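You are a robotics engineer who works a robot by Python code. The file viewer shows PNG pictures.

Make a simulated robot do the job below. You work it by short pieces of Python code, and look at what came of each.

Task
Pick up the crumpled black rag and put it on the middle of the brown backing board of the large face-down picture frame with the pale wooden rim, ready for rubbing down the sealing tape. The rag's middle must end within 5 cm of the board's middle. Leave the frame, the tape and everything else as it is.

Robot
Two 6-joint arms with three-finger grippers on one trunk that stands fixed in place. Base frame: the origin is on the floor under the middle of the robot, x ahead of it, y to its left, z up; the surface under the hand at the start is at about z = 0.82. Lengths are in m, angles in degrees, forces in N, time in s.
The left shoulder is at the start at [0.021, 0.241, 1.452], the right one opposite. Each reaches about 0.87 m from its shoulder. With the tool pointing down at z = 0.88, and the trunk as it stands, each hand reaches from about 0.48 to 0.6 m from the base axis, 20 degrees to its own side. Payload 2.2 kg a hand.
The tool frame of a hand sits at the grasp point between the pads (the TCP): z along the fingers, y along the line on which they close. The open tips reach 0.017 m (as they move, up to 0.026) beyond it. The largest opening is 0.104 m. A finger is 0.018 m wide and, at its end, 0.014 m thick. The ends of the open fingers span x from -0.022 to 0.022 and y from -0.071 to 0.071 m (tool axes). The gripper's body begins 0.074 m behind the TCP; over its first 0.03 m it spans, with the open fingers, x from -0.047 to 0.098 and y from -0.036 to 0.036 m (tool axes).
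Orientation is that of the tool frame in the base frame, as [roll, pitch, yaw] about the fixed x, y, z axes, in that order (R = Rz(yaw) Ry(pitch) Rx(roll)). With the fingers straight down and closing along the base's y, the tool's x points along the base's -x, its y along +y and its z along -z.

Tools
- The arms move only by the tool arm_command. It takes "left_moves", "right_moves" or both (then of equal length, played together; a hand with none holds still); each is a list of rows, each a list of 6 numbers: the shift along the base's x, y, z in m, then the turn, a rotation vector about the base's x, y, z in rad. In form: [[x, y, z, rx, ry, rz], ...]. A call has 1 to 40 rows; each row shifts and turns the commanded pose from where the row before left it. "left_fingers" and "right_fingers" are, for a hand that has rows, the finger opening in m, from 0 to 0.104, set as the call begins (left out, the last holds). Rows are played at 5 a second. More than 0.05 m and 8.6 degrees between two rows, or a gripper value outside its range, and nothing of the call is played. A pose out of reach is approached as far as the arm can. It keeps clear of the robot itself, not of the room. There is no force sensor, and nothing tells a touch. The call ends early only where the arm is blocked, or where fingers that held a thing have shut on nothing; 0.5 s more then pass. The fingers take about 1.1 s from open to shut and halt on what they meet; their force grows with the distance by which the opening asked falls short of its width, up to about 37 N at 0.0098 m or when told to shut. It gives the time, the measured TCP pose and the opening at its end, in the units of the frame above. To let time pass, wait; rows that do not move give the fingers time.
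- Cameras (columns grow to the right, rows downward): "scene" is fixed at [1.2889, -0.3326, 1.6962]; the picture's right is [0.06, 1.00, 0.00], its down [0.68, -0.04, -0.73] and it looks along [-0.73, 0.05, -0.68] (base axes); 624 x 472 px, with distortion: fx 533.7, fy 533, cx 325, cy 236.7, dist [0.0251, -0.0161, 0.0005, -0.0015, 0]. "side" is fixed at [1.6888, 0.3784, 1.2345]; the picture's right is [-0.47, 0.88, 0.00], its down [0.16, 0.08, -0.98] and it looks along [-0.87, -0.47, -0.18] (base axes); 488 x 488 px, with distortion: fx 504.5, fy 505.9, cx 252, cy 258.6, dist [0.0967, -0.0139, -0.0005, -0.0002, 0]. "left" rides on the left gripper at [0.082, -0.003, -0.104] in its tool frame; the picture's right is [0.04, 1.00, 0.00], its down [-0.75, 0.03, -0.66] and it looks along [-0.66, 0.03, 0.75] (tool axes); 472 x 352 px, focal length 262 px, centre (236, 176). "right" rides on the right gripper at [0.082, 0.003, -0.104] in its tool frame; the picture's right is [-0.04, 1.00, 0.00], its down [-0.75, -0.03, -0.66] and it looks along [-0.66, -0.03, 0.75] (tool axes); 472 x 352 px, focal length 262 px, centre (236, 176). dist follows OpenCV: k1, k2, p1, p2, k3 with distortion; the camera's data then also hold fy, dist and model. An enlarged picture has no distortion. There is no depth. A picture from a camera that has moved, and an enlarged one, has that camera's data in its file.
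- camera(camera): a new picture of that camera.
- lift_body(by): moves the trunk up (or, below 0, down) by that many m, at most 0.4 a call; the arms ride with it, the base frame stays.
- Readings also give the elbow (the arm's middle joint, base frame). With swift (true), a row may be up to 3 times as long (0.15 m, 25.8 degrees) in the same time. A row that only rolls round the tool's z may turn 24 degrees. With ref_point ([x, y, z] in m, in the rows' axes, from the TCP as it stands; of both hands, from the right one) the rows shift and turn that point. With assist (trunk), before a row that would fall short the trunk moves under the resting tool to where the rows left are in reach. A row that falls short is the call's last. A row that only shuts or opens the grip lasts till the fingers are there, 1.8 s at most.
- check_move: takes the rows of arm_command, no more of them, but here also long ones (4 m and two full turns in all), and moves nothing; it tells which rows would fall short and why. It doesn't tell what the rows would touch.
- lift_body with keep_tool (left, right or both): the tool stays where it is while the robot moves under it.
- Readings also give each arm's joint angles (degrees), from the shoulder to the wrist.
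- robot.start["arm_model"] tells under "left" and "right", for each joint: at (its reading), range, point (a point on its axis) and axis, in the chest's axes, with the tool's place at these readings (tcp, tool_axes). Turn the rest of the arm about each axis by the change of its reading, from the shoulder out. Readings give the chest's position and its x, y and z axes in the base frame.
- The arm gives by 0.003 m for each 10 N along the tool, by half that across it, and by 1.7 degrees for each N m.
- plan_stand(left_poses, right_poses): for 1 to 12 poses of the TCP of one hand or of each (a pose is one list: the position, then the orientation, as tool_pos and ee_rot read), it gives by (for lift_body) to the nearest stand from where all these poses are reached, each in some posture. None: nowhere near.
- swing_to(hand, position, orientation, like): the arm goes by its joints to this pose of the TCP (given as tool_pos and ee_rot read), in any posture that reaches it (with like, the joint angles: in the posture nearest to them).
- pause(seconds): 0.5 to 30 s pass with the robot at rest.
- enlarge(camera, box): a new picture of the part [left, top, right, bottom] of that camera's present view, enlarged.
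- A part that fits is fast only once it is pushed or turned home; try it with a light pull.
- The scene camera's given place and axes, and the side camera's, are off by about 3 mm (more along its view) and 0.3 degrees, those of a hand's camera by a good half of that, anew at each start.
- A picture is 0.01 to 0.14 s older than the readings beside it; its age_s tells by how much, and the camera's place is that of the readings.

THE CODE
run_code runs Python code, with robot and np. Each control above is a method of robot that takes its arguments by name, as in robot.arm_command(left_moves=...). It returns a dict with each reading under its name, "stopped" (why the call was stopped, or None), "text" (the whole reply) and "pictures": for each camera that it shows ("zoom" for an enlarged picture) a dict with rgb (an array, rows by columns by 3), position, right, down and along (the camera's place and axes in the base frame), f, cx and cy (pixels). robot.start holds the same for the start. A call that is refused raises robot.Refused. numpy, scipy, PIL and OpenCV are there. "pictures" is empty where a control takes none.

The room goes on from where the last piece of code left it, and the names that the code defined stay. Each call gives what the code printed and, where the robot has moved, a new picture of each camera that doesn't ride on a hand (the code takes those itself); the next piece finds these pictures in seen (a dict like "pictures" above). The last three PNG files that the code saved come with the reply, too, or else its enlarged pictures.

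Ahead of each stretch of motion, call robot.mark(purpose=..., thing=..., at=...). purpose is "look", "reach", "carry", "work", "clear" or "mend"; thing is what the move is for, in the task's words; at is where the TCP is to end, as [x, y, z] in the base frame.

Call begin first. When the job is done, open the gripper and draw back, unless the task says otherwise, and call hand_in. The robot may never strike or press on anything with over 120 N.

Request:
begin()

```text
The code runs in /workdir/runs/start0.
time_s: 0.0
left_tool_pos: [0.5007, 0.2415, 0.9283]
left_ee_rot: [179.9, 0.0, 180.0]
left_opening: 0.1041
left_joint angles: [23.1, 0.0, 0.0, 71.3, 0.0, -94.3, 0.0]
left_elbow: [0.1832, 0.2409, 1.1497]
right_tool_pos: [0.4052, -0.466, 1.1002]
right_ee_rot: [180.0, -0.1, -179.8]
right_opening: 0.1042
right_joint angles: [-51.7, 133.8, 0.0, 101.2, 120.9, -31.3, 15.6]
right_elbow: [0.2269, -0.4888, 1.5773]
trunk travel left (down, up): [-0.643, 0.098]
chest position: [0.0008, -0.0004, 1.4523]
chest axes: [[1.0, 0.0002, -0.0024], [-0.0002, 1.0, 0.0001], [0.0024, -0.0001, 1.0]]
at 0 s; pictures: scene, side
```

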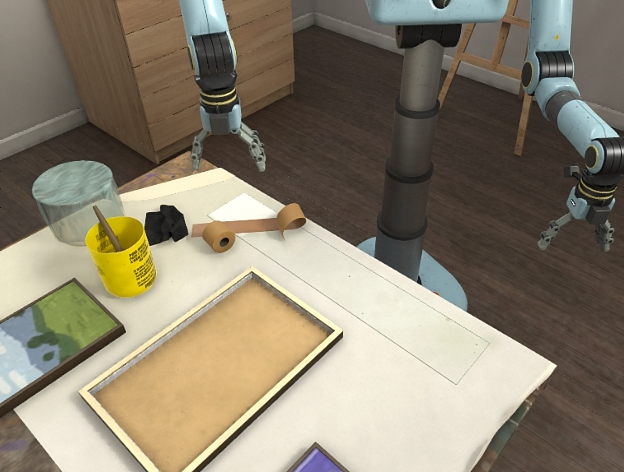

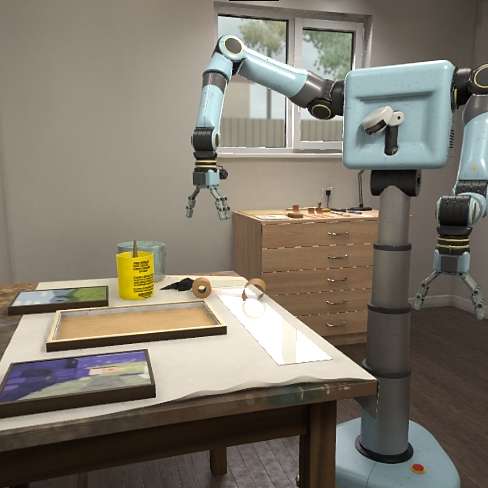

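```python
print(robot.start.keys())
print(robot.start["arm_model"])
for k,p in robot.start["pictures"].items():
    print(k,{a:b for a,b in p.items() if a!='rgb'})
z1=robot.enlarge(camera="scene",box=[110,170,250,276])
z2=robot.enlarge(camera="side",box=[140,245,230,335])
z3=robot.enlarge(camera="scene",box=[60,250,360,472])
print(z1["text"])
print({a:b for a,b in z1["pictures"]["zoom"].items() if a!='rgb'}, z1["pictures"]["zoom"]["rgb"].shape)
```

```text
dict_keys(['stopped', 'text', 'time_s', 'left_tool_pos', 'left_ee_rot', 'left_opening', 'left_joint angles', 'left_elbow', 'right_tool_pos', 'right_ee_rot', 'right_opening', 'right_joint angles', 'right_elbow', 'trunk travel left (down, up)', 'chest position', 'chest axes', 'pictures', 'arm_model'])
{'left': {'at': [23.12, -0.01, 0.0, 71.32, -0.01, -94.32, -0.01], 'range': [[-66.0, 170.0], [-23.0, 147.0], [0.0, 0.0], [2.0, 144.0], [-164.0, 164.0], [-115.0, 115.0], [-172.0, 172.0]], 'point': [[0.0194, 0.1704, 0.0002], [0.0194, 0.2414, 0.0002], [0.0599, 0.2413, -0.0944], [0.1823, 0.2413, -0.3034], [0.2858, 0.2413, -0.3258], [0.5005, 0.2413, -0.3091], [0.5007, 0.2413, -0.3641]], 'axis': [[0.0, -1.0, 0.0001], [0.9195, 0.0, 0.3931], [0.0, 0.0, 0.0], [-0.0001, -1.0, 0.0003], [-0.997, 0.0, -0.0778], [0.0, -1.0, 0.0], [-0.0024, 0.0, 1.0]], 'slides': [False, False, False, False, False, False, False], 'tcp': [0.501, 0.2412, -0.5212], 'tool_axes': [[-1.0, 0.0002, -0.0024], [0.0002, 1.0, 0.0], [0.0024, 0.0, -1.0]]}, 'right': {'at': [-51.67, 133.82, 0.0, 101.2, 120.91, -31.35, 15.6], 'range': [[-66.0, 170.0], [-23.0, 147.0], [0.0, 0.0], [2.0, 144.0], [-164.0, 164.0], [-115.0, 115.0], [-172.0, 172.0]], 'point': [[0.0194, -0.17, 0.0003], [0.0194, -0.241, 0.0003], [0.0754, -0.3153, 0.0445], [0.2247, -0.4886, 0.1239], [0.2956, -0.496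, 0.0456], [0.404, -0.4658, -0.1381], [0.4041, -0.4658, -0.1931]], 'axis': [[0.0, -1.0, 0.0001], [-0.6205, 0.0001, 0.7842], [0.0, 0.0, 0.0], [0.5658, 0.6924, 0.4476], [0.5032, 0.14, -0.8527], [0.2697, -0.963, 0.001], [0.0026, -0.0003, -1.0]], 'slides': [False, False, False, False, False, False, False], 'tcp': [0.4045, -0.4659, -0.3502], 'tool_axes': [[-1.0, -0.0007, -0.0026], [-0.0007, 1.0, -0.0003], [0.0026, -0.0003, -1.0]]}}
scene {'position': array([ 1.2889, -0.3326,  1.6962]), 'right': array([0.0649, 0.9979, 0.    ]), 'down': array([ 0.6805, -0.0442, -0.7314]), 'along': array([-0.7299,  0.0475, -0.6819]), 'f': 533.7, 'cx': 325.0, 'cy': 236.7, 'fy': 533.0, 'dist': array([ 0.0251, -0.0161,  0.0005, -0.0015,  0.    ]), 'model': 'radial', 'age_s': 0.029}
right {'position': array([ 0.3231, -0.4648,  1.2038]), 'right': array([3.810e-02, 9.992e-01, 6.000e-04]), 'down': array([ 0.7522, -0.0291,  0.6583]), 'along': array([ 0.6578, -0.0246, -0.7528]), 'f': 261.6, 'cx': 236.0, 'cy': 176.0, 'age_s': 0.039}
left {'position': array([0.421 , 0.2375, 1.0322]), 'right': array([-4.000e-02,  9.992e-01,  1.000e-04]), 'down': array([0.7548, 0.0301, 0.6553]), 'along': array([ 0.6547,  0.0263, -0.7554]), 'f': 261.6, 'cx': 236.0, 'cy': 176.0, 'age_s': 0.056}
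side {'position': array([1.6888, 0.3784, 1.2345]), 'right': array([-0.4727,  0.8812,  0.    ]), 'down': array([ 0.1575,  0.0845, -0.9839]), 'along': array([-0.867 , -0.4651, -0.1787]), 'f': 504.5, 'cx': 252.0, 'cy': 258.6, 'fy': 505.9, 'dist': array([ 0.0967, -0.0139, -0.0005, -0.0002,  0.    ]), 'model': 'radial', 'age_s': 0.046}
4.44 times; it has an f, cx and cy of its own
{'position': array([ 1.2889, -0.3326,  1.6962]), 'right': array([0.0649, 0.9979, 0.    ]), 'down': array([ 0.6805, -0.0442, -0.7314]), 'along': array([-0.7299,  0.0475, -0.6819]), 'f': 2371.7, 'cx': 953.5, 'cy': 296.3, 'age_s': 0.029} (471, 624, 3)
at 0 s; pictures: 002_zoom.png, 003_zoom.png, 004_zoom.png
```

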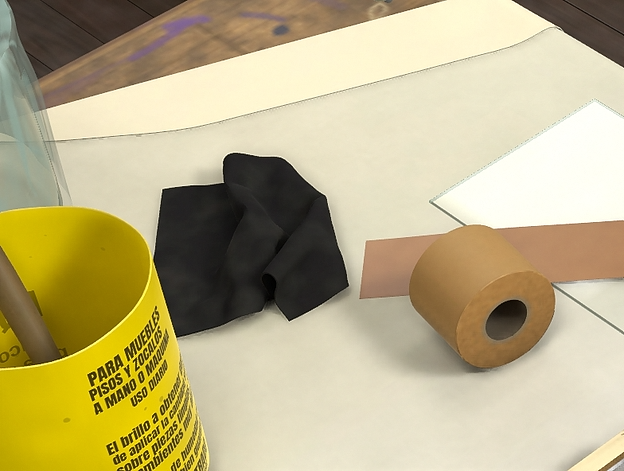

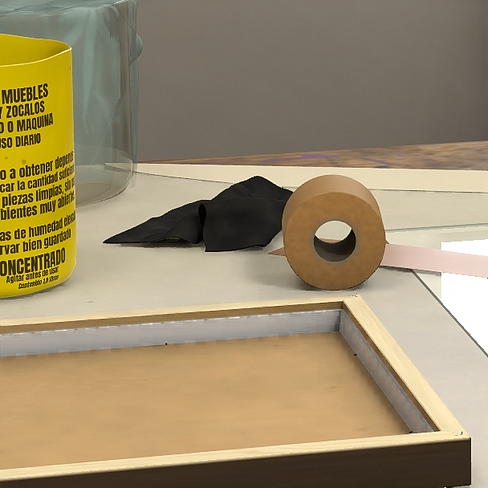

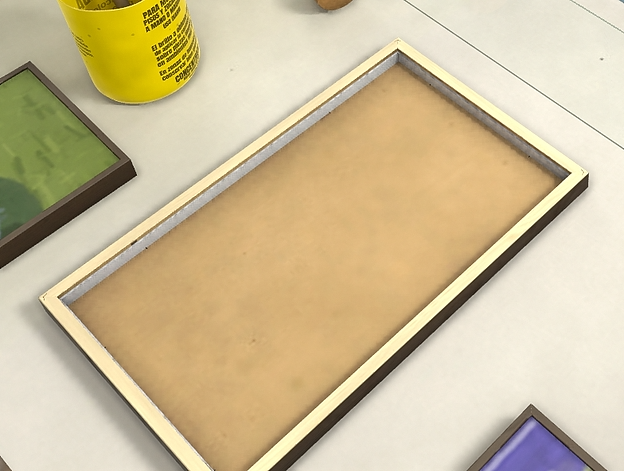

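```python
import cv2
from PIL import Image
def ray(p,u,v):
    fx=p['f'];fy=p.get('fy',fx)
    if 'dist' in p and p['dist'] is not None:
        K=np.array([[fx,0,p['cx']],[0,fy,p['cy']],[0,0,1]])
        x,y=cv2.undistortPoints(np.array([[[u,v]]],float),K,np.array(p['dist'])).ravel()
    else:
        x=(u-p['cx'])/fx;y=(v-p['cy'])/fy
    d=np.array(p['along'])+x*np.array(p['right'])+y*np.array(p['down'])
    return np.array(p['position']),d/np.linalg.norm(d)
def onz(p,u,v,z):
    o,d=ray(p,u,v);return o+d*(z-o[2])/d[2]
def tri(*obs):
    A=np.zeros((3,3));b=np.zeros(3);rs=[]
    for p,u,v in obs:
        o,d=ray(p,u,v);M=np.eye(3)-np.outer(d,d);A+=M;b+=M@o;rs.append((o,M))
    X=np.linalg.solve(A,b)
    return X.round(4),[round(float(np.linalg.norm(M@(X-o))),4) for o,M in rs]
def proj(p,X):
    d=np.array(X)-p['position'];z=d@p['along']
    return p['cx']+p['f']*(d@p['right'])/z,p['cy']+p.get('fy',p['f'])*(d@p['down'])/z
Z1=z1['pictures']['zoom'];Z2=z2['pictures']['zoom'];Z3=z3['pictures']['zoom']
r=robot.camera(camera="right");R0=r['pictures']['right']
Image.fromarray(R0['rgb']).resize((944,704),Image.LANCZOS).save('r0.png')
Z4=robot.enlarge(camera="side",box=[35,230,245,440])['pictures']['zoom']
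Image.fromarray(Z4['rgb']).resize((976,976),Image.LANCZOS).save('z4.png')
g=(255*(Z1['rgb']/255.)**0.45).astype(np.uint8)
Image.fromarray(g).save('z1g.png')
print('peak',tri((Z1,235,154),(Z2,256,176)))
print('frame corner',tri((Z3,398,39),(Z2,357,293)),tri((Z3,588,173),(Z2,470,436)))
```

```text
peak (array([ 0.2291, -0.67  ,  0.8415]), [0.0008, 0.0008])
frame corner (array([ 0.4606, -0.4391,  0.8438]), [0.0021, 0.0021]) (array([ 0.6468, -0.2543,  0.8425]), [0.002, 0.002])
at 0 s; pictures: r0.png, z4.png, z1g.png
```

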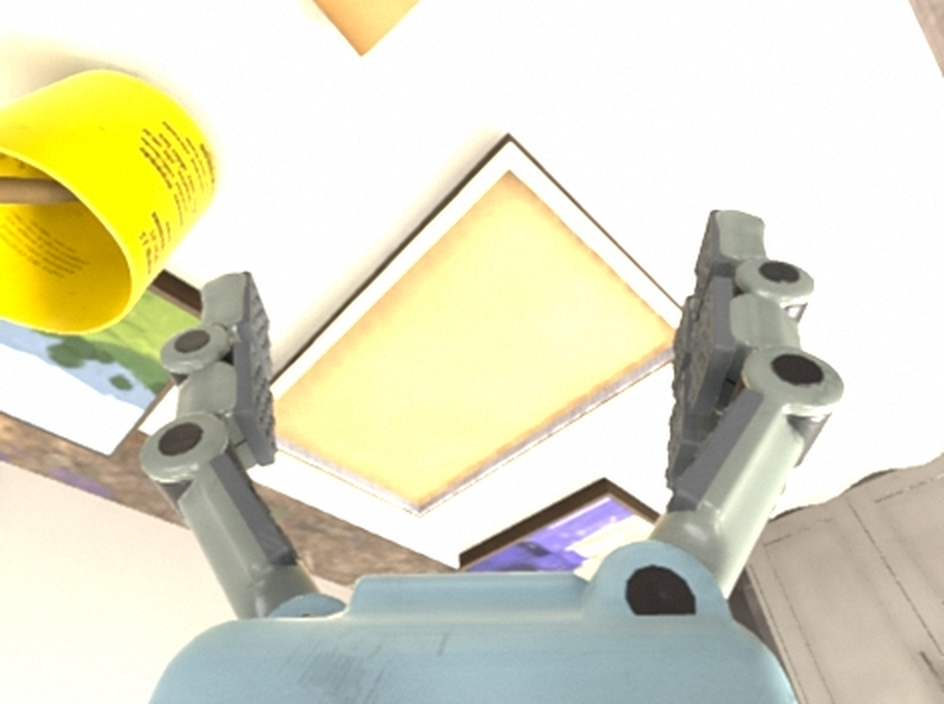

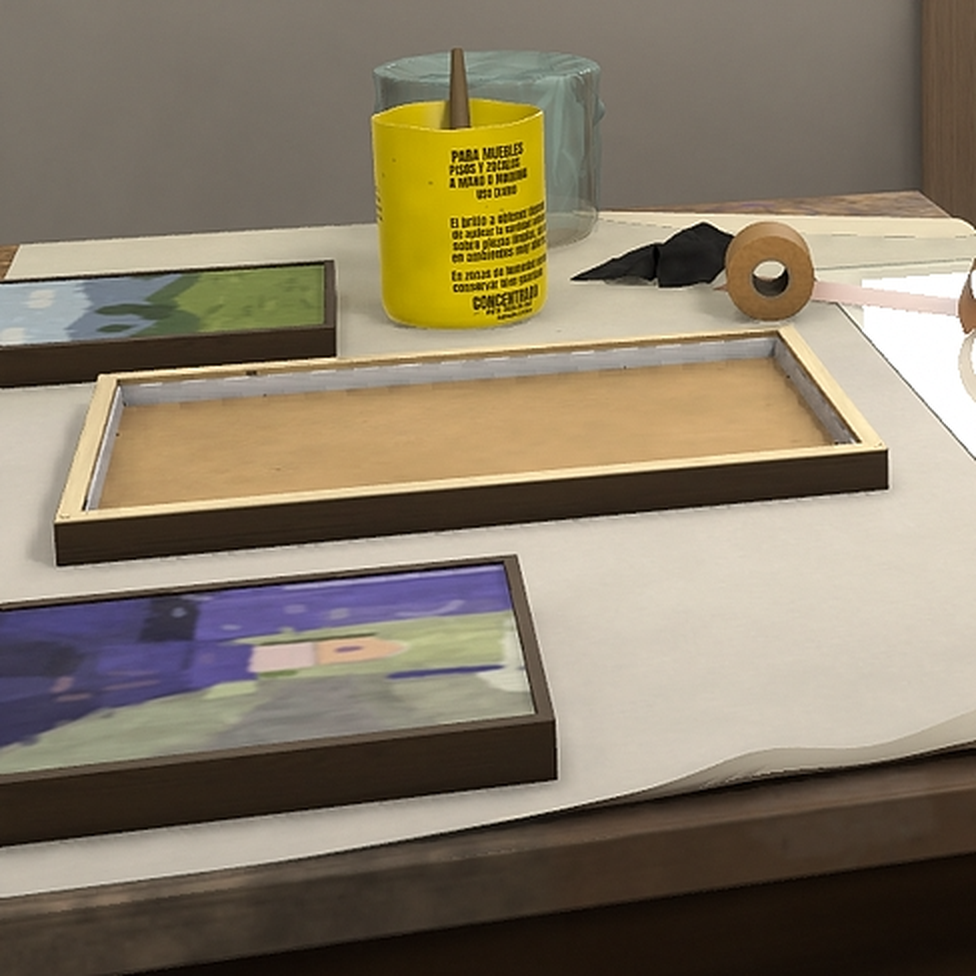

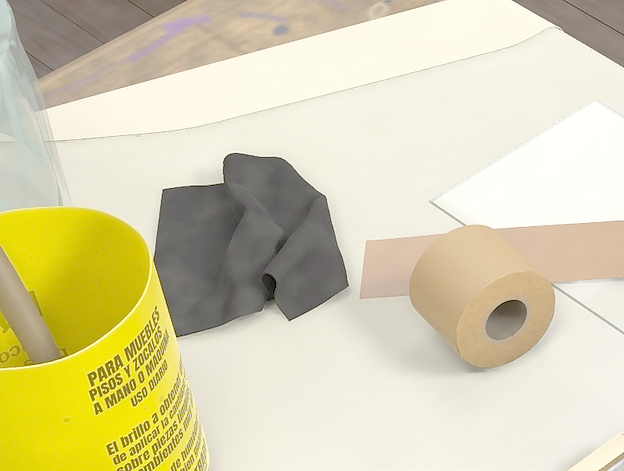

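```python
S0=robot.start['pictures']['scene'];D0=robot.start['pictures']['side']
print('c3',tri((Z3,39,298),(Z4,99/2,374/2)))
for nm,uv in dict(c1=(398,39),c2=(588,173),c3=(39,298)).items(): print(nm,onz(Z3,*uv,0.843))
print('c4',onz(Z4,55/2,521/2,0.843))
print('c2 bottom',tri((Z3,588,186),(Z4,888/2,488/2)))
print('c1 R',tri((Z3,398,39),(Z2,357,293),(R0,510/2,139/2)))
print('board c1',tri((Z3,398,64),(Z2,340,332)))
print('rag corner front',tri((Z1,289,321),(Z2,205,251)))
print('rag corner left',tri((Z1,176,337),(Z2,103,242)))
print('rag fold',tri((Z1,268,274),(Z2,202,204)))
print('tape roll face centre',tri((Z1,506,320),(Z2,334,241)))
print('tape strip end',tri((Z1,360,298),(Z2,268,253)))
for uv in [(162,189),(223,183),(325,196),(348,286),(289,321),(262,311),(176,337),(153,260)]: print(uv,onz(Z1,*uv,0.815).round(3))
print('stick top',tri((S0,95,206),(Z4,457/2,49/2)))
Z5=robot.enlarge(camera="scene",box=[20,150,200,310])['pictures']['zoom']
Z6=robot.enlarge(camera="scene",box=[126,194,206,254])['pictures']['zoom']
Z7=robot.enlarge(camera="side",box=[150,258,210,318])['pictures']['zoom']
Image.fromarray(Z5['rgb']).save('z5.png')
for n,Z in (('z6',Z6),('z7',Z7)):
    g=(255*np.clip(Z['rgb']/90.,0,1)**0.7).astype(np.uint8)
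    Image.fromarray(g).save(n+'.png')
```

```text
c3 (array([ 0.7493, -0.735 ,  0.844 ]), [0.0015, 0.0015])
c1 [ 0.46209151 -0.44042322  0.843     ]
c2 [ 0.64906856 -0.25573524  0.843     ]
c3 [ 0.75002575 -0.73625559  0.843     ]
c4 [ 0.93576324 -0.55026193  0.843     ]
c2 bottom (array([ 0.6457, -0.2541,  0.8198]), [0.0013, 0.0013])
c1 R (array([ 0.4521, -0.4426,  0.8386]), [0.0043, 0.0038, 0.0023])
board c1 (array([ 0.4787, -0.4396,  0.8255]), [0.003, 0.003])
rag corner front (array([ 0.3461, -0.6271,  0.8206]), [0.0017, 0.0017])
rag corner left (array([ 0.366 , -0.6852,  0.8263]), [0.0031, 0.0031])
rag fold (array([ 0.3386, -0.6339,  0.8483]), [0.0017, 0.0017])
tape roll face centre (array([ 0.3835, -0.5053,  0.8492]), [0.0016, 0.0016])
tape strip end (array([ 0.3293, -0.5914,  0.8198]), [0.0018, 0.0018])
(162, 189) [ 0.226 -0.718  0.815]
(223, 183) [ 0.223 -0.684  0.815]
(325, 196) [ 0.239 -0.624  0.815]
(348, 286) [ 0.316 -0.601  0.815]
(289, 321) [ 0.342 -0.63   0.815]
(262, 311) [ 0.333 -0.645  0.815]
(176, 337) [ 0.351 -0.688  0.815]
(153, 260) [ 0.287 -0.712  0.815]
stick top (array([ 0.4128, -0.7463,  0.9939]), [0.0014, 0.0014])
at 0 s; pictures: z5.png, z6.png, z7.png
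```

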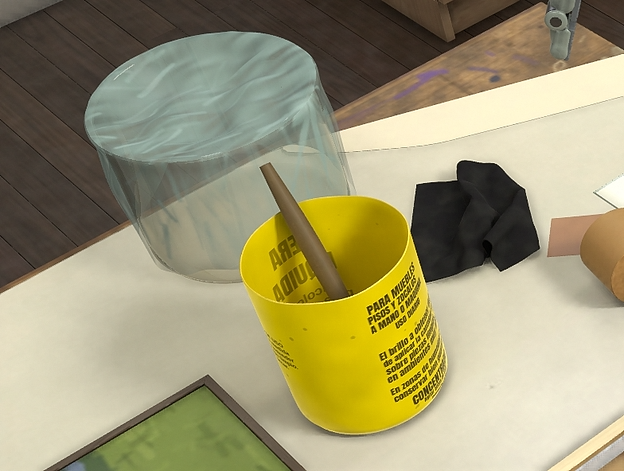

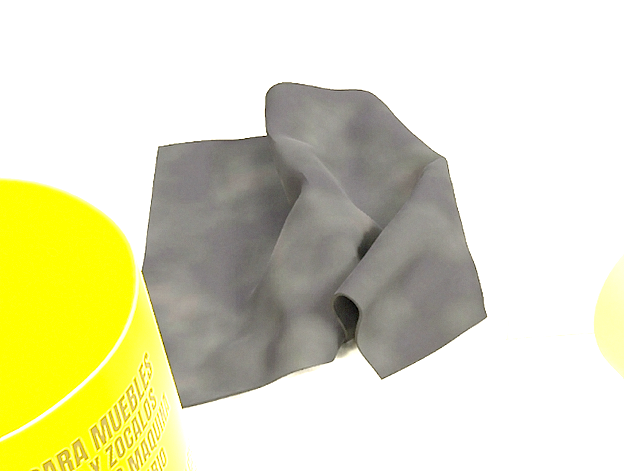

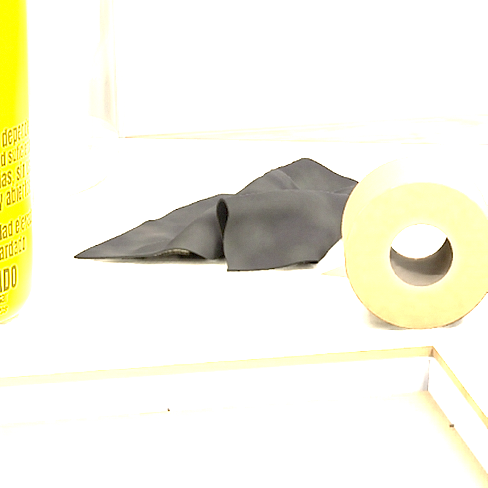

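```python
def top(p,z,x0,x1,y0,y1,s=2000,gam=0.55):
    # image: cols = +y, rows = +x
    xs=np.arange(x0,x1,1/s);ys=np.arange(y0,y1,1/s)
    X,Y=np.meshgrid(xs,ys,indexing='ij')
    d=np.stack([X,Y,np.full_like(X,z)],-1)-p['position']
    zz=d@p['along'];u=p['cx']+p['f']*(d@p['right'])/zz;v=p['cy']+p.get('fy',p['f'])*(d@p['down'])/zz
    im=cv2.remap(p['rgb'],u.astype(np.float32),v.astype(np.float32),cv2.INTER_CUBIC)
    im=(255*(im/255.)**gam).astype(np.uint8)
    for x in np.arange(np.ceil(x0*20)/20,x1,0.05):
        r=int((x-x0)*s);cv2.line(im,(0,r),(im.shape[1],r),(255,0,0),1);cv2.putText(im,'%.2f'%x,(2,r-2),0,0.4,(255,0,0))
    for y in np.arange(np.ceil(y0*20)/20,y1,0.05):
        c=int((y-y0)*s);cv2.line(im,(c,0),(c,im.shape[0]),(0,0,255),1);cv2.putText(im,'%.2f'%y,(c+2,12),0,0.4,(0,0,255))
    return im
Z8=robot.enlarge(camera="scene",box=[20,130,280,327])['pictures']['zoom']
Image.fromarray(top(Z8,0.82,0.1,0.6,-0.95,-0.45,1800)).save('top.png')
print('can rim', [onz(Z5,*uv,0.95).round(3) for uv in [(240,268),(411,232),(325,197),(325,303)]])
print('can rim centre',tri((Z5,326,250),(Z4,457/2,113/2)))
print('jar top centre',tri((Z5,203,96),(Z4,487/2,66/2)))
print('jar rim', [onz(Z5,*uv,0.95).round(3) for uv in [(85,120),(319,75),(203,32),(203,160)]])
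print('peak a',tri((Z6,280,84),(Z7,306,158)),'b',tri((Z6,368,92),(Z7,306,158)),'c',tri((Z6,280,84),(Z7,275,170)))
print('fold',tri((Z6,343,293),(Z7,222,197)))
print('front',tri((Z6,383,379),(Z7,227,271)))
print('right',tri((Z6,487,317),(Z7,318,263)))
print('left',tri((Z6,178,409),(Z7,74,257)))
c=np.mean([[0.462,-0.4404],[0.649,-0.2557],[0.750,-0.7363],[0.9358,-0.5503]],0);print(c)
```

```text
can rim [array([ 0.472, -0.764,  0.95 ]), array([ 0.442, -0.653,  0.95 ]), array([ 0.399, -0.722,  0.95 ]), array([ 0.51 , -0.698,  0.95 ])]
can rim centre (array([ 0.4652, -0.7032,  0.9594]), [0.002, 0.002])
jar top centre (array([ 0.2763, -0.8383,  0.9563]), [0.0026, 0.0026])
jar rim [array([ 0.296, -0.925,  0.95 ]), array([ 0.249, -0.759,  0.95 ]), array([ 0.183, -0.868,  0.95 ]), array([ 0.351, -0.822,  0.95 ])]
peak a (array([ 0.226 , -0.672 ,  0.8401]), [0.0019, 0.0019]) b (array([ 0.2569, -0.6419,  0.8532]), [0.0055, 0.0055]) c (array([ 0.2341, -0.6753,  0.8397]), [0.0053, 0.0053])
fold (array([ 0.3385, -0.6341,  0.8495]), [0.0017, 0.0017])
front (array([ 0.3461, -0.6267,  0.8205]), [0.0015, 0.0015])
right (array([ 0.3216, -0.5982,  0.8219]), [0.0016, 0.0016])
left (array([ 0.3654, -0.6862,  0.8258]), [0.0025, 0.0025])
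[ 0.6992   -0.495675]
at 0 s; pictures: top.png
```

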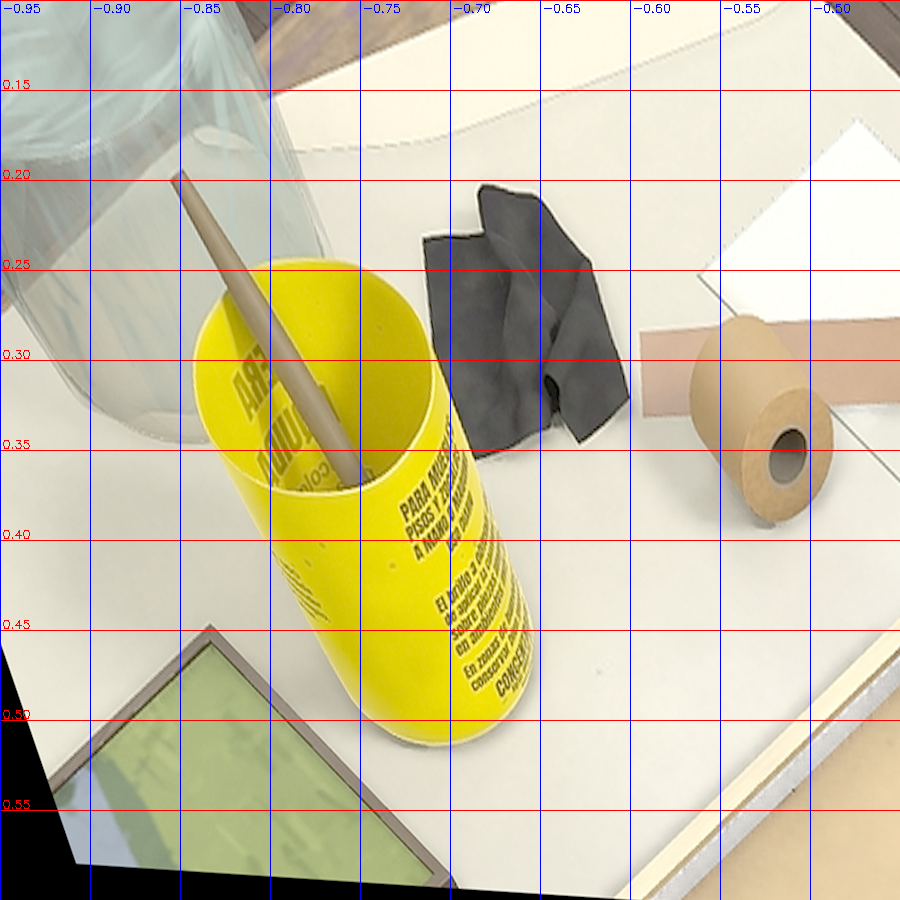

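```python
from scipy.spatial.transform import Rotation as Rot
R_down=Rot.from_euler('xyz',[180,0,180],degrees=True)
def ori(head,tilt):
    return Rot.from_euler('z',head,degrees=True)*Rot.from_euler('y',-tilt,degrees=True)*R_down
def eul(R): return [round(float(a),2) for a in R.as_euler('xyz',degrees=True)]
print(ori(13,20).as_matrix().round(2))
for t in (0,10,15,20,25,30,35):
    g=[0.29,-0.655,0.84]+eul(ori(13,t)); p=[0.70,-0.496,0.848]+eul(ori(-20,t))
    out=[]
    for poses in ([g],[p],[g,p]):
        try: out.append(robot.plan_stand(right_poses=poses)['text'])
        except Exception as e: out.append(str(e))
    print(t,out)
```

```text
[[-0.92 -0.22  0.33]
 [-0.21  0.97  0.08]
 [-0.34  0.   -0.94]]
0 ['by: -0.1', 'by: None', 'by: None']
10 ['by: -0.1', 'by: None', 'by: None']
15 ['by: -0.1', 'by: -0.5', 'by: None']
20 ['by: -0.1', 'by: -0.5', 'by: None']
25 ['by: -0.1', 'by: -0.5', 'by: None']
30 ['by: -0.1', 'by: -0.5', 'by: None']
35 ['by: -0.1', 'by: -0.5', 'by: None']
at 0 s; pictures: scene, side
```

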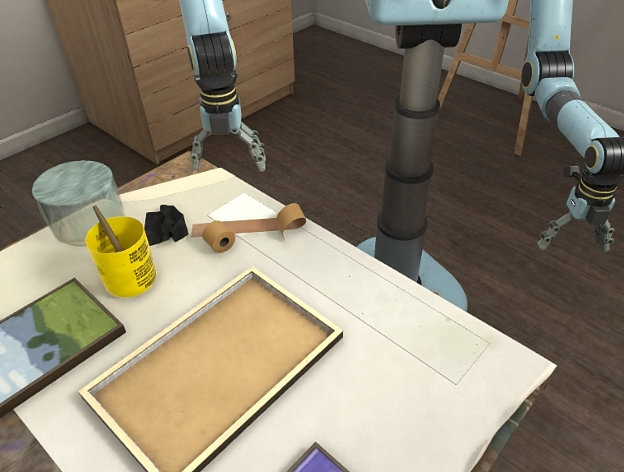

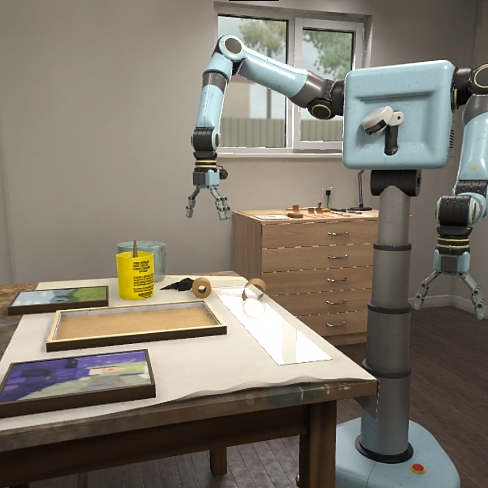

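```python
from scipy.optimize import least_squares
AM=robot.start['arm_model']['right']
def fk(q,M=AM):
    Rr=np.eye(3);t=np.zeros(3);pts=[]
    for i in range(7):
        a=np.array(M['axis'][i]);p=np.array(M['point'][i])
        pts.append(Rr@p+t)
        if np.linalg.norm(a)<0.5: continue
        Ri=Rot.from_rotvec(a/np.linalg.norm(a)*np.radians(q[i]-M['at'][i])).as_matrix()
        t=Rr@(p-Ri@p)+t;Rr=Rr@Ri
    return Rr@np.array(M['tcp'])+t,Rr@np.array(M['tool_axes']).T,pts
idx=[0,1,3,4,5,6]
lo=np.array([AM['range'][i][0] for i in idx]);hi=np.array([AM['range'][i][1] for i in idx])
def ik(P,R,chz,q0):
    Pc=np.array(P)-[0,0,chz]
    def f(x):
        q=np.zeros(7);q[idx]=x;p,r,_=fk(q)
        return np.r_[(p-Pc),0.2*(Rot.from_matrix(r)*R.inv()).as_rotvec()]
    s=least_squares(f,np.clip(np.array(q0)[idx],lo+.01,hi-.01),bounds=(lo,hi),x_scale=50)
    q=np.zeros(7);q[idx]=s.x
    return q,np.linalg.norm(s.fun)
q0=AM['at']
for dz in (-0.1,-0.2,-0.25,-0.3,-0.35,-0.4):
    for t in (0,20,30,40):
        qg,eg=ik([0.29,-0.655,0.84],ori(13,t),1.452+dz,q0)
        qp,ep=ik([0.70,-0.496,0.848],ori(-20,t),1.452+dz,qg)
        print(dz,t,qg.round(0),round(eg,3),(fk(qg)[2][3]+[0,0,1.452+dz]).round(2),'|',qp.round(0),round(ep,3),(fk(qp)[2][3]+[0,0,1.452+dz]).round(2))
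print([onz(S0,*uv,0.82).round(3) for uv in [(556,365),(186,151),(465,471),(400,275)]])
for t in (40,45,50,60):
    print(t,robot.plan_stand(right_poses=[[0.70,-0.496,0.848]+eul(ori(-20,t))])['text'])
```

```text
-0.1 0 [-66. 105.   0.  83. 117. -22. -26.] 0.042 [ 0.11 -0.57  1.36] | [-66. 147.   0.  79. 164. -13.   2.] 0.214 [ 0.29 -0.43  1.44]
-0.1 20 [-28.  67.   0.  73.  93. -41. -43.] 0.0 [-0.02 -0.56  1.22] | [ 56.  18.   0.  11.  10. -41.   1.] 0.049 [ 0.31 -0.35  1.2 ]
-0.1 30 [-33.  67.   0.  71. 115. -31. -62.] 0.0 [-0.03 -0.56  1.23] | [ 55.  18.   0.  11.  11. -33.   1.] 0.032 [ 0.3  -0.35  1.19]
-0.1 40 [-35.  65.   0.  68. -40.  29.  92.] 0.0 [-0.04 -0.55  1.21] | [  54.   18.    0.    6. -161.   21.  172.] 0.021 [ 0.3  -0.35  1.19]
-0.2 0 [-36.  90.   0.  82.  96. -55. -22.] 0.003 [ 0.04 -0.58  1.23] | [-66. 147.   0.  72. 164. -19.   1.] 0.155 [ 0.29 -0.43  1.34]
-0.2 20 [-44.  90.   0.  75. 126. -38. -51.] 0.036 [ 0.04 -0.58  1.23] | [-66. 147.   0.  75.   6.   8. 159.] 0.127 [ 0.29 -0.43  1.34]
-0.2 30 [-53.  90.   0.  71. 163. -33. -85.] 0.042 [ 0.04 -0.58  1.23] | [-66. 147.   0.  77.  89.   2.  76.] 0.119 [ 0.29 -0.43  1.34]
-0.2 40 [-45.  82.   0.  68. 164. -37. -94.] 0.044 [ 0.   -0.58  1.2 ] | [-66. 147.   0.  80. 160.   8.   4.] 0.116 [ 0.29 -0.43  1.34]
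-0.25 0 [-28.  90.   0.  81.  95. -67. -23.] 0.022 [ 0.05 -0.58  1.19] | [ 72.  20.   0.  11.   6. -73.   0.] 0.055 [ 0.33 -0.36  1.13]
-0.25 20 [-34.  90.   0.  71. 121. -54. -48.] 0.059 [ 0.04 -0.58  1.19] | [-66. 147.   0.  70.  10.  13. 155.] 0.1 [ 0.29 -0.43  1.29]
-0.25 30 [-44.  90.   0.  65. 151. -49. -75.] 0.068 [ 0.04 -0.58  1.18] | [-66. 147.   0.  73.  40.   5. 125.] 0.089 [ 0.29 -0.43  1.29]
-0.25 40 [-43.  85.   0.  62. 164. -50. -91.] 0.07 [ 0.02 -0.58  1.16] | [-66. 147.   0.  76. 141.   7.  23.] 0.083 [ 0.29 -0.43  1.29]
-0.3 0 [-19.  90.   0.  80.  94. -79. -24.] 0.035 [ 0.05 -0.58  1.14] | [ 76.  20.   0.  11.   5. -78.  -0.] 0.049 [ 0.34 -0.36  1.11]
-0.3 20 [-24.  90.   0.  69. 116. -68. -44.] 0.075 [ 0.05 -0.58  1.14] | [-66. 147.   0.  64.  11.  20. 155.] 0.082 [ 0.29 -0.43  1.24]
-0.3 30 [-32.  90.   0.  60. 139. -63. -66.] 0.087 [ 0.05 -0.58  1.14] | [-66. 147.   0.  68.  27.  11. 138.] 0.069 [ 0.29 -0.43  1.24]
-0.3 40 [-40.  88.   0.  55. 164. -62. -89.] 0.091 [ 0.04 -0.58  1.12] | [-66. 147.   0.  72. 103.   6.  60.] 0.06 [ 0.29 -0.43  1.24]
-0.35 0 [-10.  90.   0.  79.  93. -89. -24.] 0.044 [ 0.05 -0.58  1.1 ] | [ 81.  21.   0.  11.   3. -83.  -0.] 0.045 [ 0.34 -0.36  1.08]
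-0.35 20 [-13.  90.   0.  68. 110. -80. -41.] 0.084 [ 0.05 -0.58  1.1 ] | [ 71.  21.   0.  26.   6. -79.   1.] 0.0 [ 0.33 -0.36  1.03]
-0.35 30 [-19.  90.   0.  58. 128. -76. -58.] 0.099 [ 0.05 -0.58  1.09] | [-62. 147.   0.  66.  13.  15. 151.] 0.062 [ 0.29 -0.43  1.21]
-0.35 40 [-32.  90.   0.  50. 157. -73. -82.] 0.106 [ 0.05 -0.58  1.09] | [-62. 147.   0.  71.  62.   5. 101.] 0.052 [ 0.29 -0.43  1.21]
-0.4 0 [ -1.  90.   0.  79.  91. -99. -24.] 0.047 [ 0.05 -0.58  1.05] | [ 85.  21.   0.  11.   2. -87.  -0.] 0.044 [ 0.34 -0.36  1.05]
-0.4 20 [ -1.  90.   0.  68. 104. -91. -38.] 0.088 [ 0.05 -0.58  1.05] | [ 75.  21.   0.  29.   5. -85.   1.] 0.0 [ 0.34 -0.37  1.  ]
-0.4 30 [ -5.  90.   0.  59. 117. -87. -51.] 0.105 [ 0.05 -0.58  1.05] | [ 61.  23.   0.  51.   9. -84.   4.] 0.0 [ 0.31 -0.37  0.93]
-0.4 40 [-15.  90.   0.  48. 139. -84. -70.] 0.116 [ 0.05 -0.58  1.04] | [-56. 147.   0.  73.   4.   5. 158.] 0.047 [ 0.27 -0.43  1.19]
[array([0.738, 0.145, 0.82 ]), array([-0.039, -0.65 ,  0.82 ]), array([ 0.926, -0.08 ,  0.82 ]), array([ 0.487, -0.112,  0.82 ])]
40 by: -0.5
45 by: -0.5
50 by: -0.4
60 by: -0.4
at 0 s; pictures: scene, side
```

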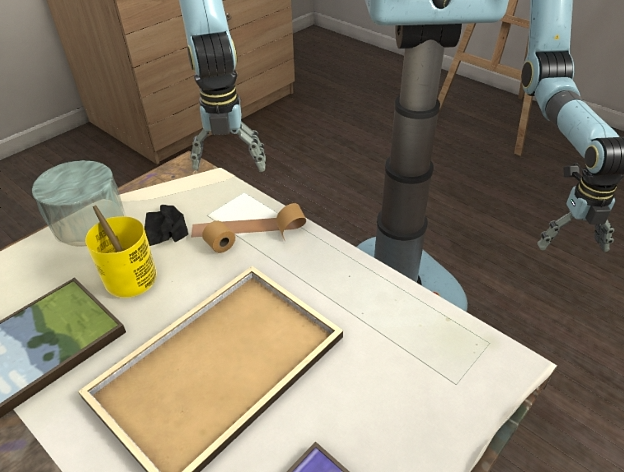

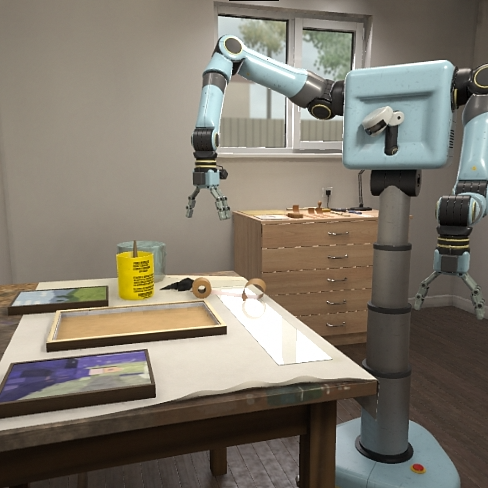

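```python
def seeds():
    return [[50,25,0,50,5,-70,0],[-20,60,0,70,90,-45,-30],[0,60,0,70,60,-60,-20]]
def ikb(P,R,chz):
    best=None
    for s in seeds():
        q,e=ik(P,R,chz,s)
        if best is None or e<best[1]-1e-4: best=(q,e)
    return best
for t in (20,30):
  for x in (0.55,0.6,0.63,0.66,0.68,0.70):
    P=[x,-0.496,0.848];R=ori(-20,t)
    m=None
    for dz in np.arange(0,-0.5,-0.025):
        q,e=ikb(P,R,1.452+dz)
        if e<1e-3: m=(round(dz,3),q.round(0));break
    print(t,x,robot.plan_stand(right_poses=[P+eul(R)])['text'],m)
cur=np.array(robot.start['right_tool_pos']);Rc=Rot.from_euler('xyz',robot.start['right_ee_rot'],degrees=True)
for P,R in (([0.70,-0.496,0.848],ori(-20,25)),([0.28,-0.657,0.95],ori(13,20)),([0.29,-0.655,0.84],ori(13,20))):
    print(robot.check_move(right_moves=[list(np.array(P)-cur)+list((R*Rc.inv()).as_rotvec())])['text'])
```

```text
20 0.55 by: -0.3 (np.float64(0.0), array([ 35.,  21.,   0.,  27.,  19., -45.,  -1.]))
20 0.6 by: -0.4 (np.float64(-0.075), array([ 41.,  21.,   0.,  32.,  16., -55.,   1.]))
20 0.63 by: -0.5 (np.float64(-0.1), array([ 55.,  20.,   0.,  11.,  13., -48.,  -2.]))
20 0.66 by: -0.4 (np.float64(-0.175), array([ 56.,  21.,   0.,  24.,  11., -62.,   1.]))
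20 0.68 by: -0.5 (np.float64(-0.225), array([ 63.,  21.,   0.,  20.,   9., -64.,   1.]))
20 0.7 by: -0.5 (np.float64(-0.3), array([ 73.,  20.,   0.,  13.,   6., -68.,   0.]))
30 0.55 by: -0.2 (np.float64(0.0), array([ 25.,  21.,   0.,  40.,  18., -38.,   4.]))
30 0.6 by: -0.3 (np.float64(-0.025), array([ 40.,  20.,   0.,  21.,  17., -34.,  -1.]))
30 0.63 by: -0.4 (np.float64(-0.075), array([ 41.,  20.,   0.,  29.,  15., -42.,   2.]))
30 0.66 by: -0.5 (np.float64(-0.125), array([ 46.,  20.,   0.,  29.,  13., -48.,   3.]))
30 0.68 by: -0.5 (np.float64(-0.15), array([ 54.,  20.,   0.,  21.,  11., -46.,   2.]))
30 0.7 by: -0.5 (np.float64(-0.2), array([ 57.,  20.,   0.,  23.,  10., -52.,   2.]))
right hand would fall short: row 1 (row 1: joint 1 at its end (1 is at the shoulder); short by 0.308 m and 25.0 degrees; the last pose is in reach with the trunk moved by -0.2 m; with assist the robot looks for a place from which the rows are in reach)
right hand would fall short: row 1 (row 1: joint 1 at its end (1 is at the shoulder); short by 0.035 m and 3.0 degrees; another posture of the arm reaches the last pose; with assist the robot looks for a place from which the rows are in reach)
right hand would fall short: row 1 (row 1: joint 1 at its end (1 is at the shoulder); short by 0.202 m and 14.0 degrees; another posture of the arm reaches the last pose; with assist the robot looks for a place from which the rows are in reach)
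at 0 s; pictures: scene, side
```

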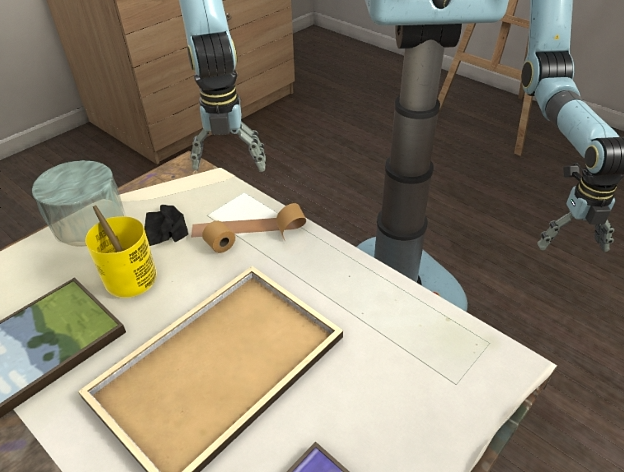

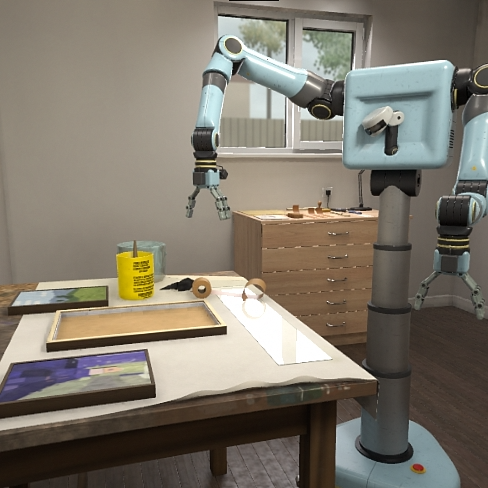

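```python
G=np.array([0.29,-0.652,0.85])
for P,h,t in (([0.25,-0.655,0.955],13,18),([0.255,-0.645,0.965],13,18)):
    R=ori(h,t)
    q,e=ik(P,R,1.452,[-20,60,0,70,90,-45,-30]);print(P,q.round(1),e)
    for s in np.linspace(0,1,11):
        qq=np.array(q0)*(1-s)+q*s;p,r,pts=fk(qq);p=p+[0,0,1.452]
        cloud=[p+r@np.array(v) for v in [(0,.075,.02),(0,-.075,.02),(0,.085,-.04),(0,-.085,-.04),(.1,0,-.08),(-.05,0,-.08)]]
        def dcyl(c,rad,ztop): return min(np.hypot(max(np.hypot(*(k[:2]-c))-rad,0),max(k[2]-ztop,0)) for k in cloud)
        print(round(s,1),p.round(3),r[:,2].round(2),'jar %.3f can %.3f stick %.3f'%(dcyl([.275,-.84],.088,.958),dcyl([.46,-.707],.06,.96),dcyl([.413,-.746],.01,.996)))
print(ik(G,ori(13,18),1.452,q))
L0=robot.camera(camera='left')['pictures']['left'];Image.fromarray(L0['rgb']).save('l0.png')
```

```text
[0.25, -0.655, 0.955] [-53.   84.    0.   79.5 121.4 -23.3 -50.9] 4.1561028769597954e-09
0.0 [ 0.404 -0.466  1.102] [ 0. -0. -1.] jar 0.268 can 0.168 stick 0.213
0.1 [ 0.403 -0.486  1.093] [ 0.04  0.03 -1.  ] jar 0.248 can 0.146 stick 0.191
0.2 [ 0.398 -0.507  1.082] [ 0.08  0.06 -1.  ] jar 0.225 can 0.125 stick 0.168
0.3 [ 0.391 -0.529  1.071] [ 0.12  0.08 -0.99] jar 0.201 can 0.105 stick 0.144
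0.4 [ 0.38  -0.55   1.058] [ 0.15  0.09 -0.98] jar 0.176 can 0.087 stick 0.121
0.5 [ 0.367 -0.571  1.044] [ 0.19  0.1  -0.98] jar 0.148 can 0.072 stick 0.100
0.6 [ 0.35  -0.591  1.028] [ 0.22  0.1  -0.97] jar 0.120 can 0.062 stick 0.086
0.7 [ 0.33  -0.61   1.012] [ 0.24  0.1  -0.96] jar 0.091 can 0.062 stick 0.081
0.8 [ 0.306 -0.628  0.994] [ 0.27  0.09 -0.96] jar 0.063 can 0.075 stick 0.089
0.9 [ 0.28  -0.643  0.975] [ 0.29  0.08 -0.95] jar 0.040 can 0.099 stick 0.106
1.0 [ 0.25  -0.655  0.955] [ 0.3   0.07 -0.95] jar 0.025 can 0.128 stick 0.131
[0.255, -0.645, 0.965] [-58.8  90.    0.   81.2 133.  -19.3 -56. ] 0.005759083932320042
0.0 [ 0.404 -0.466  1.102] [ 0. -0. -1.] jar 0.268 can 0.168 stick 0.213
0.1 [ 0.401 -0.482  1.09 ] [ 0.03  0.04 -1.  ] jar 0.249 can 0.147 stick 0.194
0.2 [ 0.396 -0.499  1.078] [ 0.07  0.07 -1.  ] jar 0.229 can 0.127 stick 0.174
0.3 [ 0.388 -0.517  1.065] [ 0.1   0.1  -0.99] jar 0.207 can 0.108 stick 0.154
0.4 [ 0.379 -0.535  1.052] [ 0.13  0.12 -0.98] jar 0.184 can 0.089 stick 0.134
0.5 [ 0.366 -0.554  1.038] [ 0.17  0.13 -0.98] jar 0.159 can 0.074 stick 0.116
0.6 [ 0.35  -0.574  1.023] [ 0.2   0.13 -0.97] jar 0.133 can 0.063 stick 0.101
0.7 [ 0.332 -0.593  1.008] [ 0.23  0.13 -0.96] jar 0.106 can 0.062 stick 0.093
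0.8 [ 0.31  -0.612  0.992] [ 0.26  0.12 -0.96] jar 0.080 can 0.072 stick 0.094
0.9 [ 0.286 -0.63   0.977] [ 0.28  0.1  -0.96] jar 0.055 can 0.093 stick 0.105
1.0 [ 0.258 -0.646  0.961] [ 0.29  0.08 -0.95] jar 0.034 can 0.120 stick 0.125
(array([ -8.17526457,  49.21687576,   0.        ,  52.01182325,
        77.96746863, -47.92437179, -56.20532884]), np.float64(6.1613002662777784e-12))
at 0 s; pictures: l0.png
```

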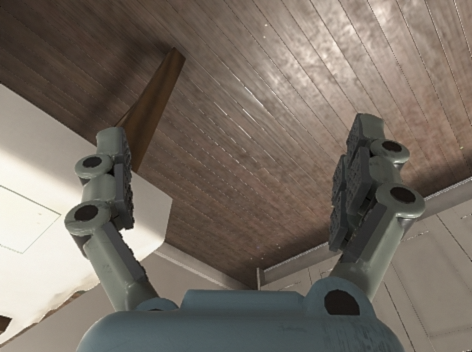

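```python
P=[0.262,-0.652,0.935];R=ori(13,18)
q,e=ik(P,R,1.452,[-20,60,0,70,90,-45,-30]);print(q.round(1),e)
robot.mark(purpose="reach",thing="crumpled black rag",at=[0.29,-0.652,0.85])
r=robot.swing_to(hand="right",position=P,orientation=eul(R),like=[float(a) for a in q])
print(r['text'])
R1=robot.camera(camera="right")['pictures']['right']
Image.fromarray(R1['rgb']).resize((944,704),Image.LANCZOS).save('r1.png')
```

```text
[-35.9  70.4   0.   75.6  96.9 -36.  -42.2] 1.0337242119536699e-13
time_s: 2.6
left_tool_pos: [0.5004, 0.2414, 0.9284]
left_ee_rot: [179.9, 0.0, 180.0]
left_opening: 0.1041
left_joint angles: [23.1, 0.0, 0.0, 71.4, 0.0, -94.4, 0.0]
left_elbow: [0.1832, 0.2409, 1.1497]
right_tool_pos: [0.2618, -0.6517, 0.9349]
right_ee_rot: [179.8, 18.0, -167.1]
right_opening: 0.1042
right_joint angles: [-36.5, 71.0, 0.0, 75.8, 97.8, -35.5, -42.3]
right_elbow: [-0.0211, -0.5654, 1.3452]
trunk travel left (down, up): [-0.643, 0.098]
chest position: [0.0006, -0.0004, 1.4523]
chest axes: [[1.0, 0.0, -0.0023], [0.0, 1.0, 0.0002], [0.0023, -0.0002, 1.0]]
at 3 s; pictures: scene, side, r1.png
```

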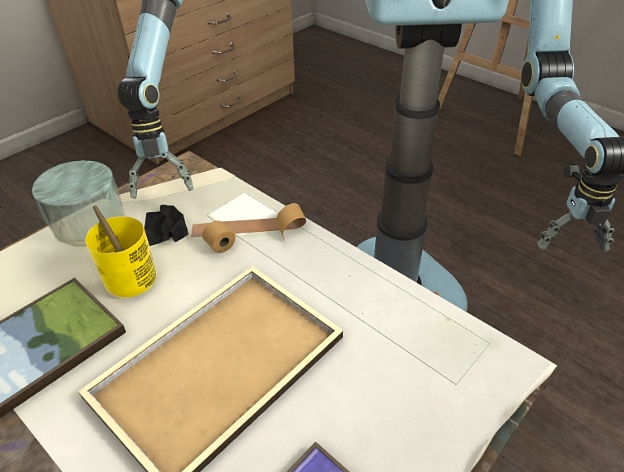

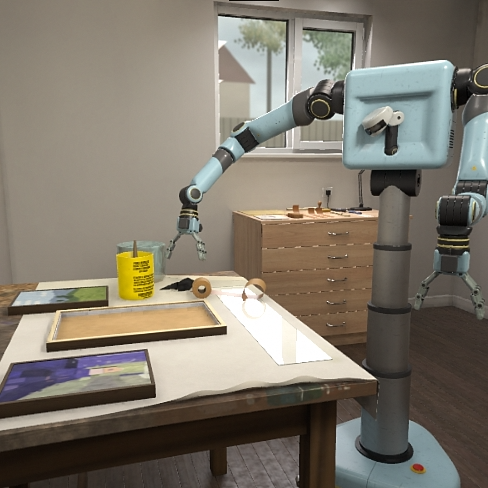

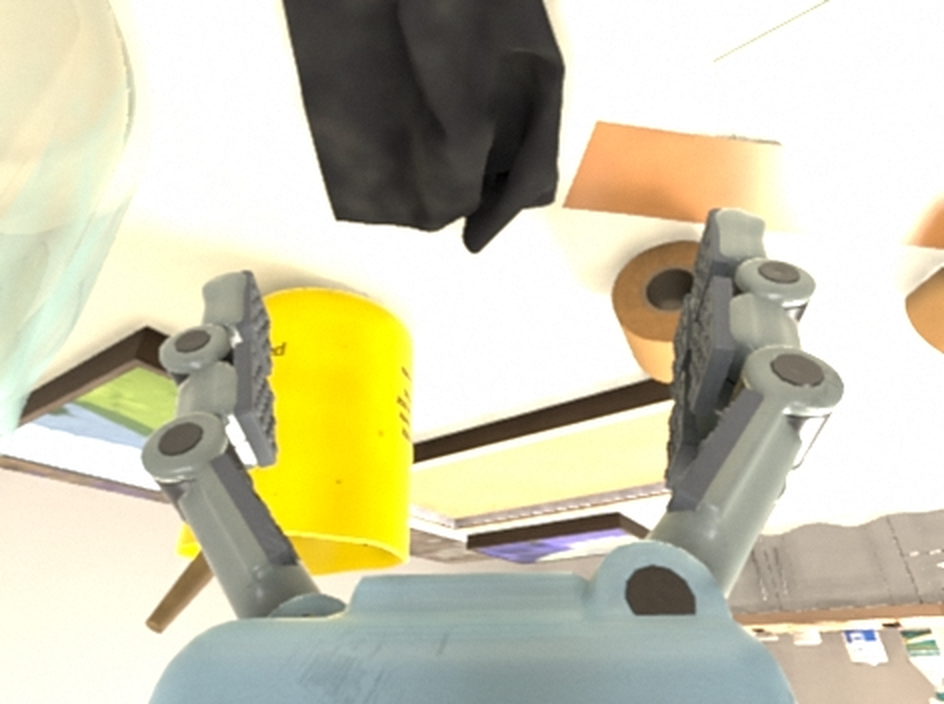

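```python
R2=robot.enlarge(camera="right",box=[120,0,320,149])['pictures']['zoom']
g=(255*np.clip(R2['rgb']/120.,0,1)**0.8).astype(np.uint8)
Image.fromarray(g).resize((944,704),Image.LANCZOS).save('r2.png')
print('strip corner far',tri((Z1,360,298),(R1,564/2,206/2)),tri((Z1,360,298),(Z2,268,253),(R1,564/2,206/2)))
print('strip corner near',tri((Z1,366,240),(R1,597/2,121/2)))
print('glass corner',tri((Z1,430,202),(R1,714/2,61/2)))
print('fold',tri((Z6,343,293),(Z7,222,197),(R1,474/2,251/2)))
print('left',tri((Z6,178,409),(Z7,74,257),(R1,336/2,218/2)))
print('right',tri((Z6,487,317),(R1,555/2,202/2)))
print('right rear',tri((Z6,445,158),(R1,563/2,66/2)))
Z9=robot.enlarge(camera="scene",box=[110,150,240,248])['pictures']['zoom']
Z10=robot.enlarge(camera="side",box=[140,210,230,300])['pictures']['zoom']
for n,Z in (('z9',Z9),('z10',Z10)):
    im=(255*(Z['rgb']/255.)**0.6).astype(np.uint8)
    for v in [(0,0,0),(0,.052,.017),(0,-.052,.017)]:
        u=proj(Z,np.array(r['right_tool_pos'])+R.apply(v));cv2.circle(im,(int(u[0]),int(u[1])),3,(255,0,0),-1)
    Image.fromarray(im).save(n+'.png')
```

```text
strip corner far (array([ 0.3249, -0.5933,  0.8143]), [0.0008, 0.0008]) (array([ 0.3242, -0.5936,  0.8167]), [0.0025, 0.0026, 0.0013])
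strip corner near (array([ 0.2776, -0.5955,  0.8147]), [0.0006, 0.0006])
glass corner (array([ 0.2464, -0.5626,  0.8146]), [0.0012, 0.0012])
fold (array([ 0.3323, -0.637 ,  0.8456]), [0.0025, 0.003, 0.0015])
left (array([ 0.3507, -0.6972,  0.817 ]), [0.0081, 0.0042, 0.005])
right (array([ 0.3195, -0.5997,  0.8184]), [0.0003, 0.0003])
right rear (array([ 0.2518, -0.62  ,  0.8262]), [0.0001, 0.0001])
at 3 s; pictures: r2.png, z9.png, z10.png
```

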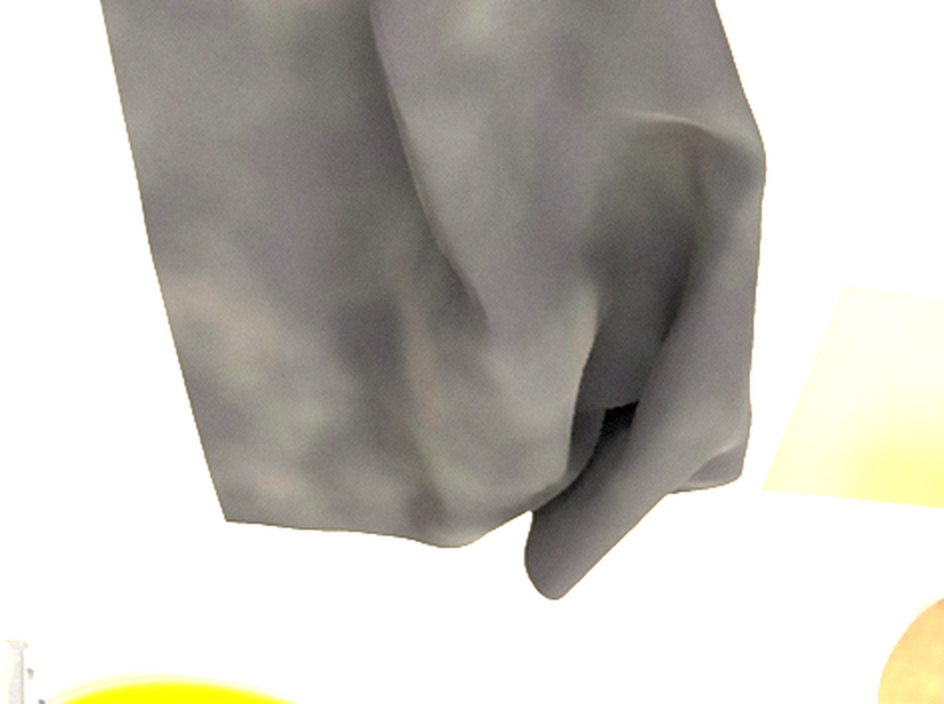

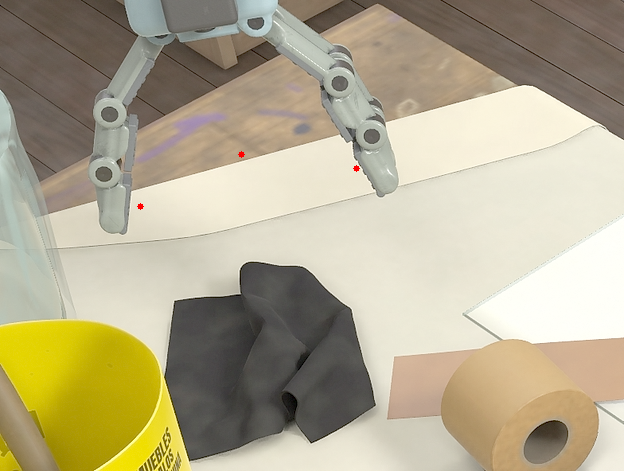

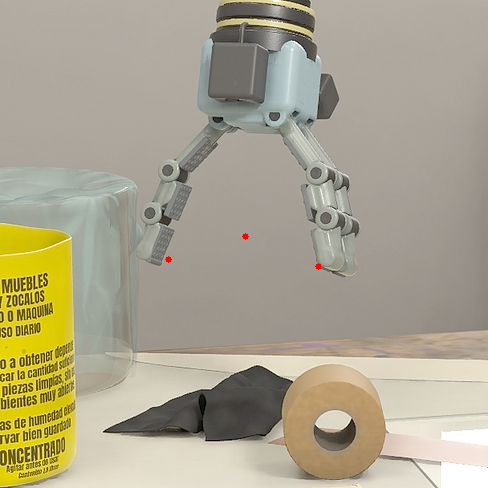

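```python
def pose(r): return np.array(r['right_tool_pos']),Rot.from_euler('xyz',r['right_ee_rot'],degrees=True)
def rows_from(Ps,Rs):
    return [[float(a) for a in np.r_[Ps[i+1]-Ps[i],(Rs[i+1]*Rs[i].inv()).as_rotvec()]] for i in range(len(Ps)-1)]
P0,Rc=pose(r);G=np.array([0.279,-0.652,0.851])
ss=[0,0.2,0.5,0.76,0.92,1]
rows=rows_from([P0+(G-P0)*s for s in ss],[Rc]*len(ss))
print(robot.check_move(right_moves=rows)['text'])
robot.mark(purpose="reach",thing="crumpled black rag",at=G.tolist())
r=robot.arm_command(right_moves=rows,right_fingers=0.085)
print(r['stopped'],r['right_tool_pos'],r['right_ee_rot'],r['right_opening'],r['right_joint angles'])
def shots(sb,db):
    out=[]
    Rr=robot.camera(camera="right")['pictures']['right']
    A=robot.enlarge(camera="scene",box=sb)['pictures']['zoom'];B=robot.enlarge(camera="side",box=db)['pictures']['zoom']
    for n,Z in (('h',Rr),('a',A),('b',B)):
        im=Image.fromarray((255*(Z['rgb']/255.)**0.7).astype(np.uint8))
        if n=='h': im=im.resize((944,704),Image.LANCZOS)
        im.save(n+'.png')
    return Rr,A,B
H,A,B=shots([110,165,240,263],[140,230,230,320])
```

```text
every row is in reach
None [0.2782, -0.6527, 0.8502] [179.8, 17.9, -167.2] 0.0848 [-11.3, 50.4, 0.0, 54.2, 80.2, -46.9, -55.7]
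at 4 s; pictures: scene, side, h.png, a.png, b.png
```

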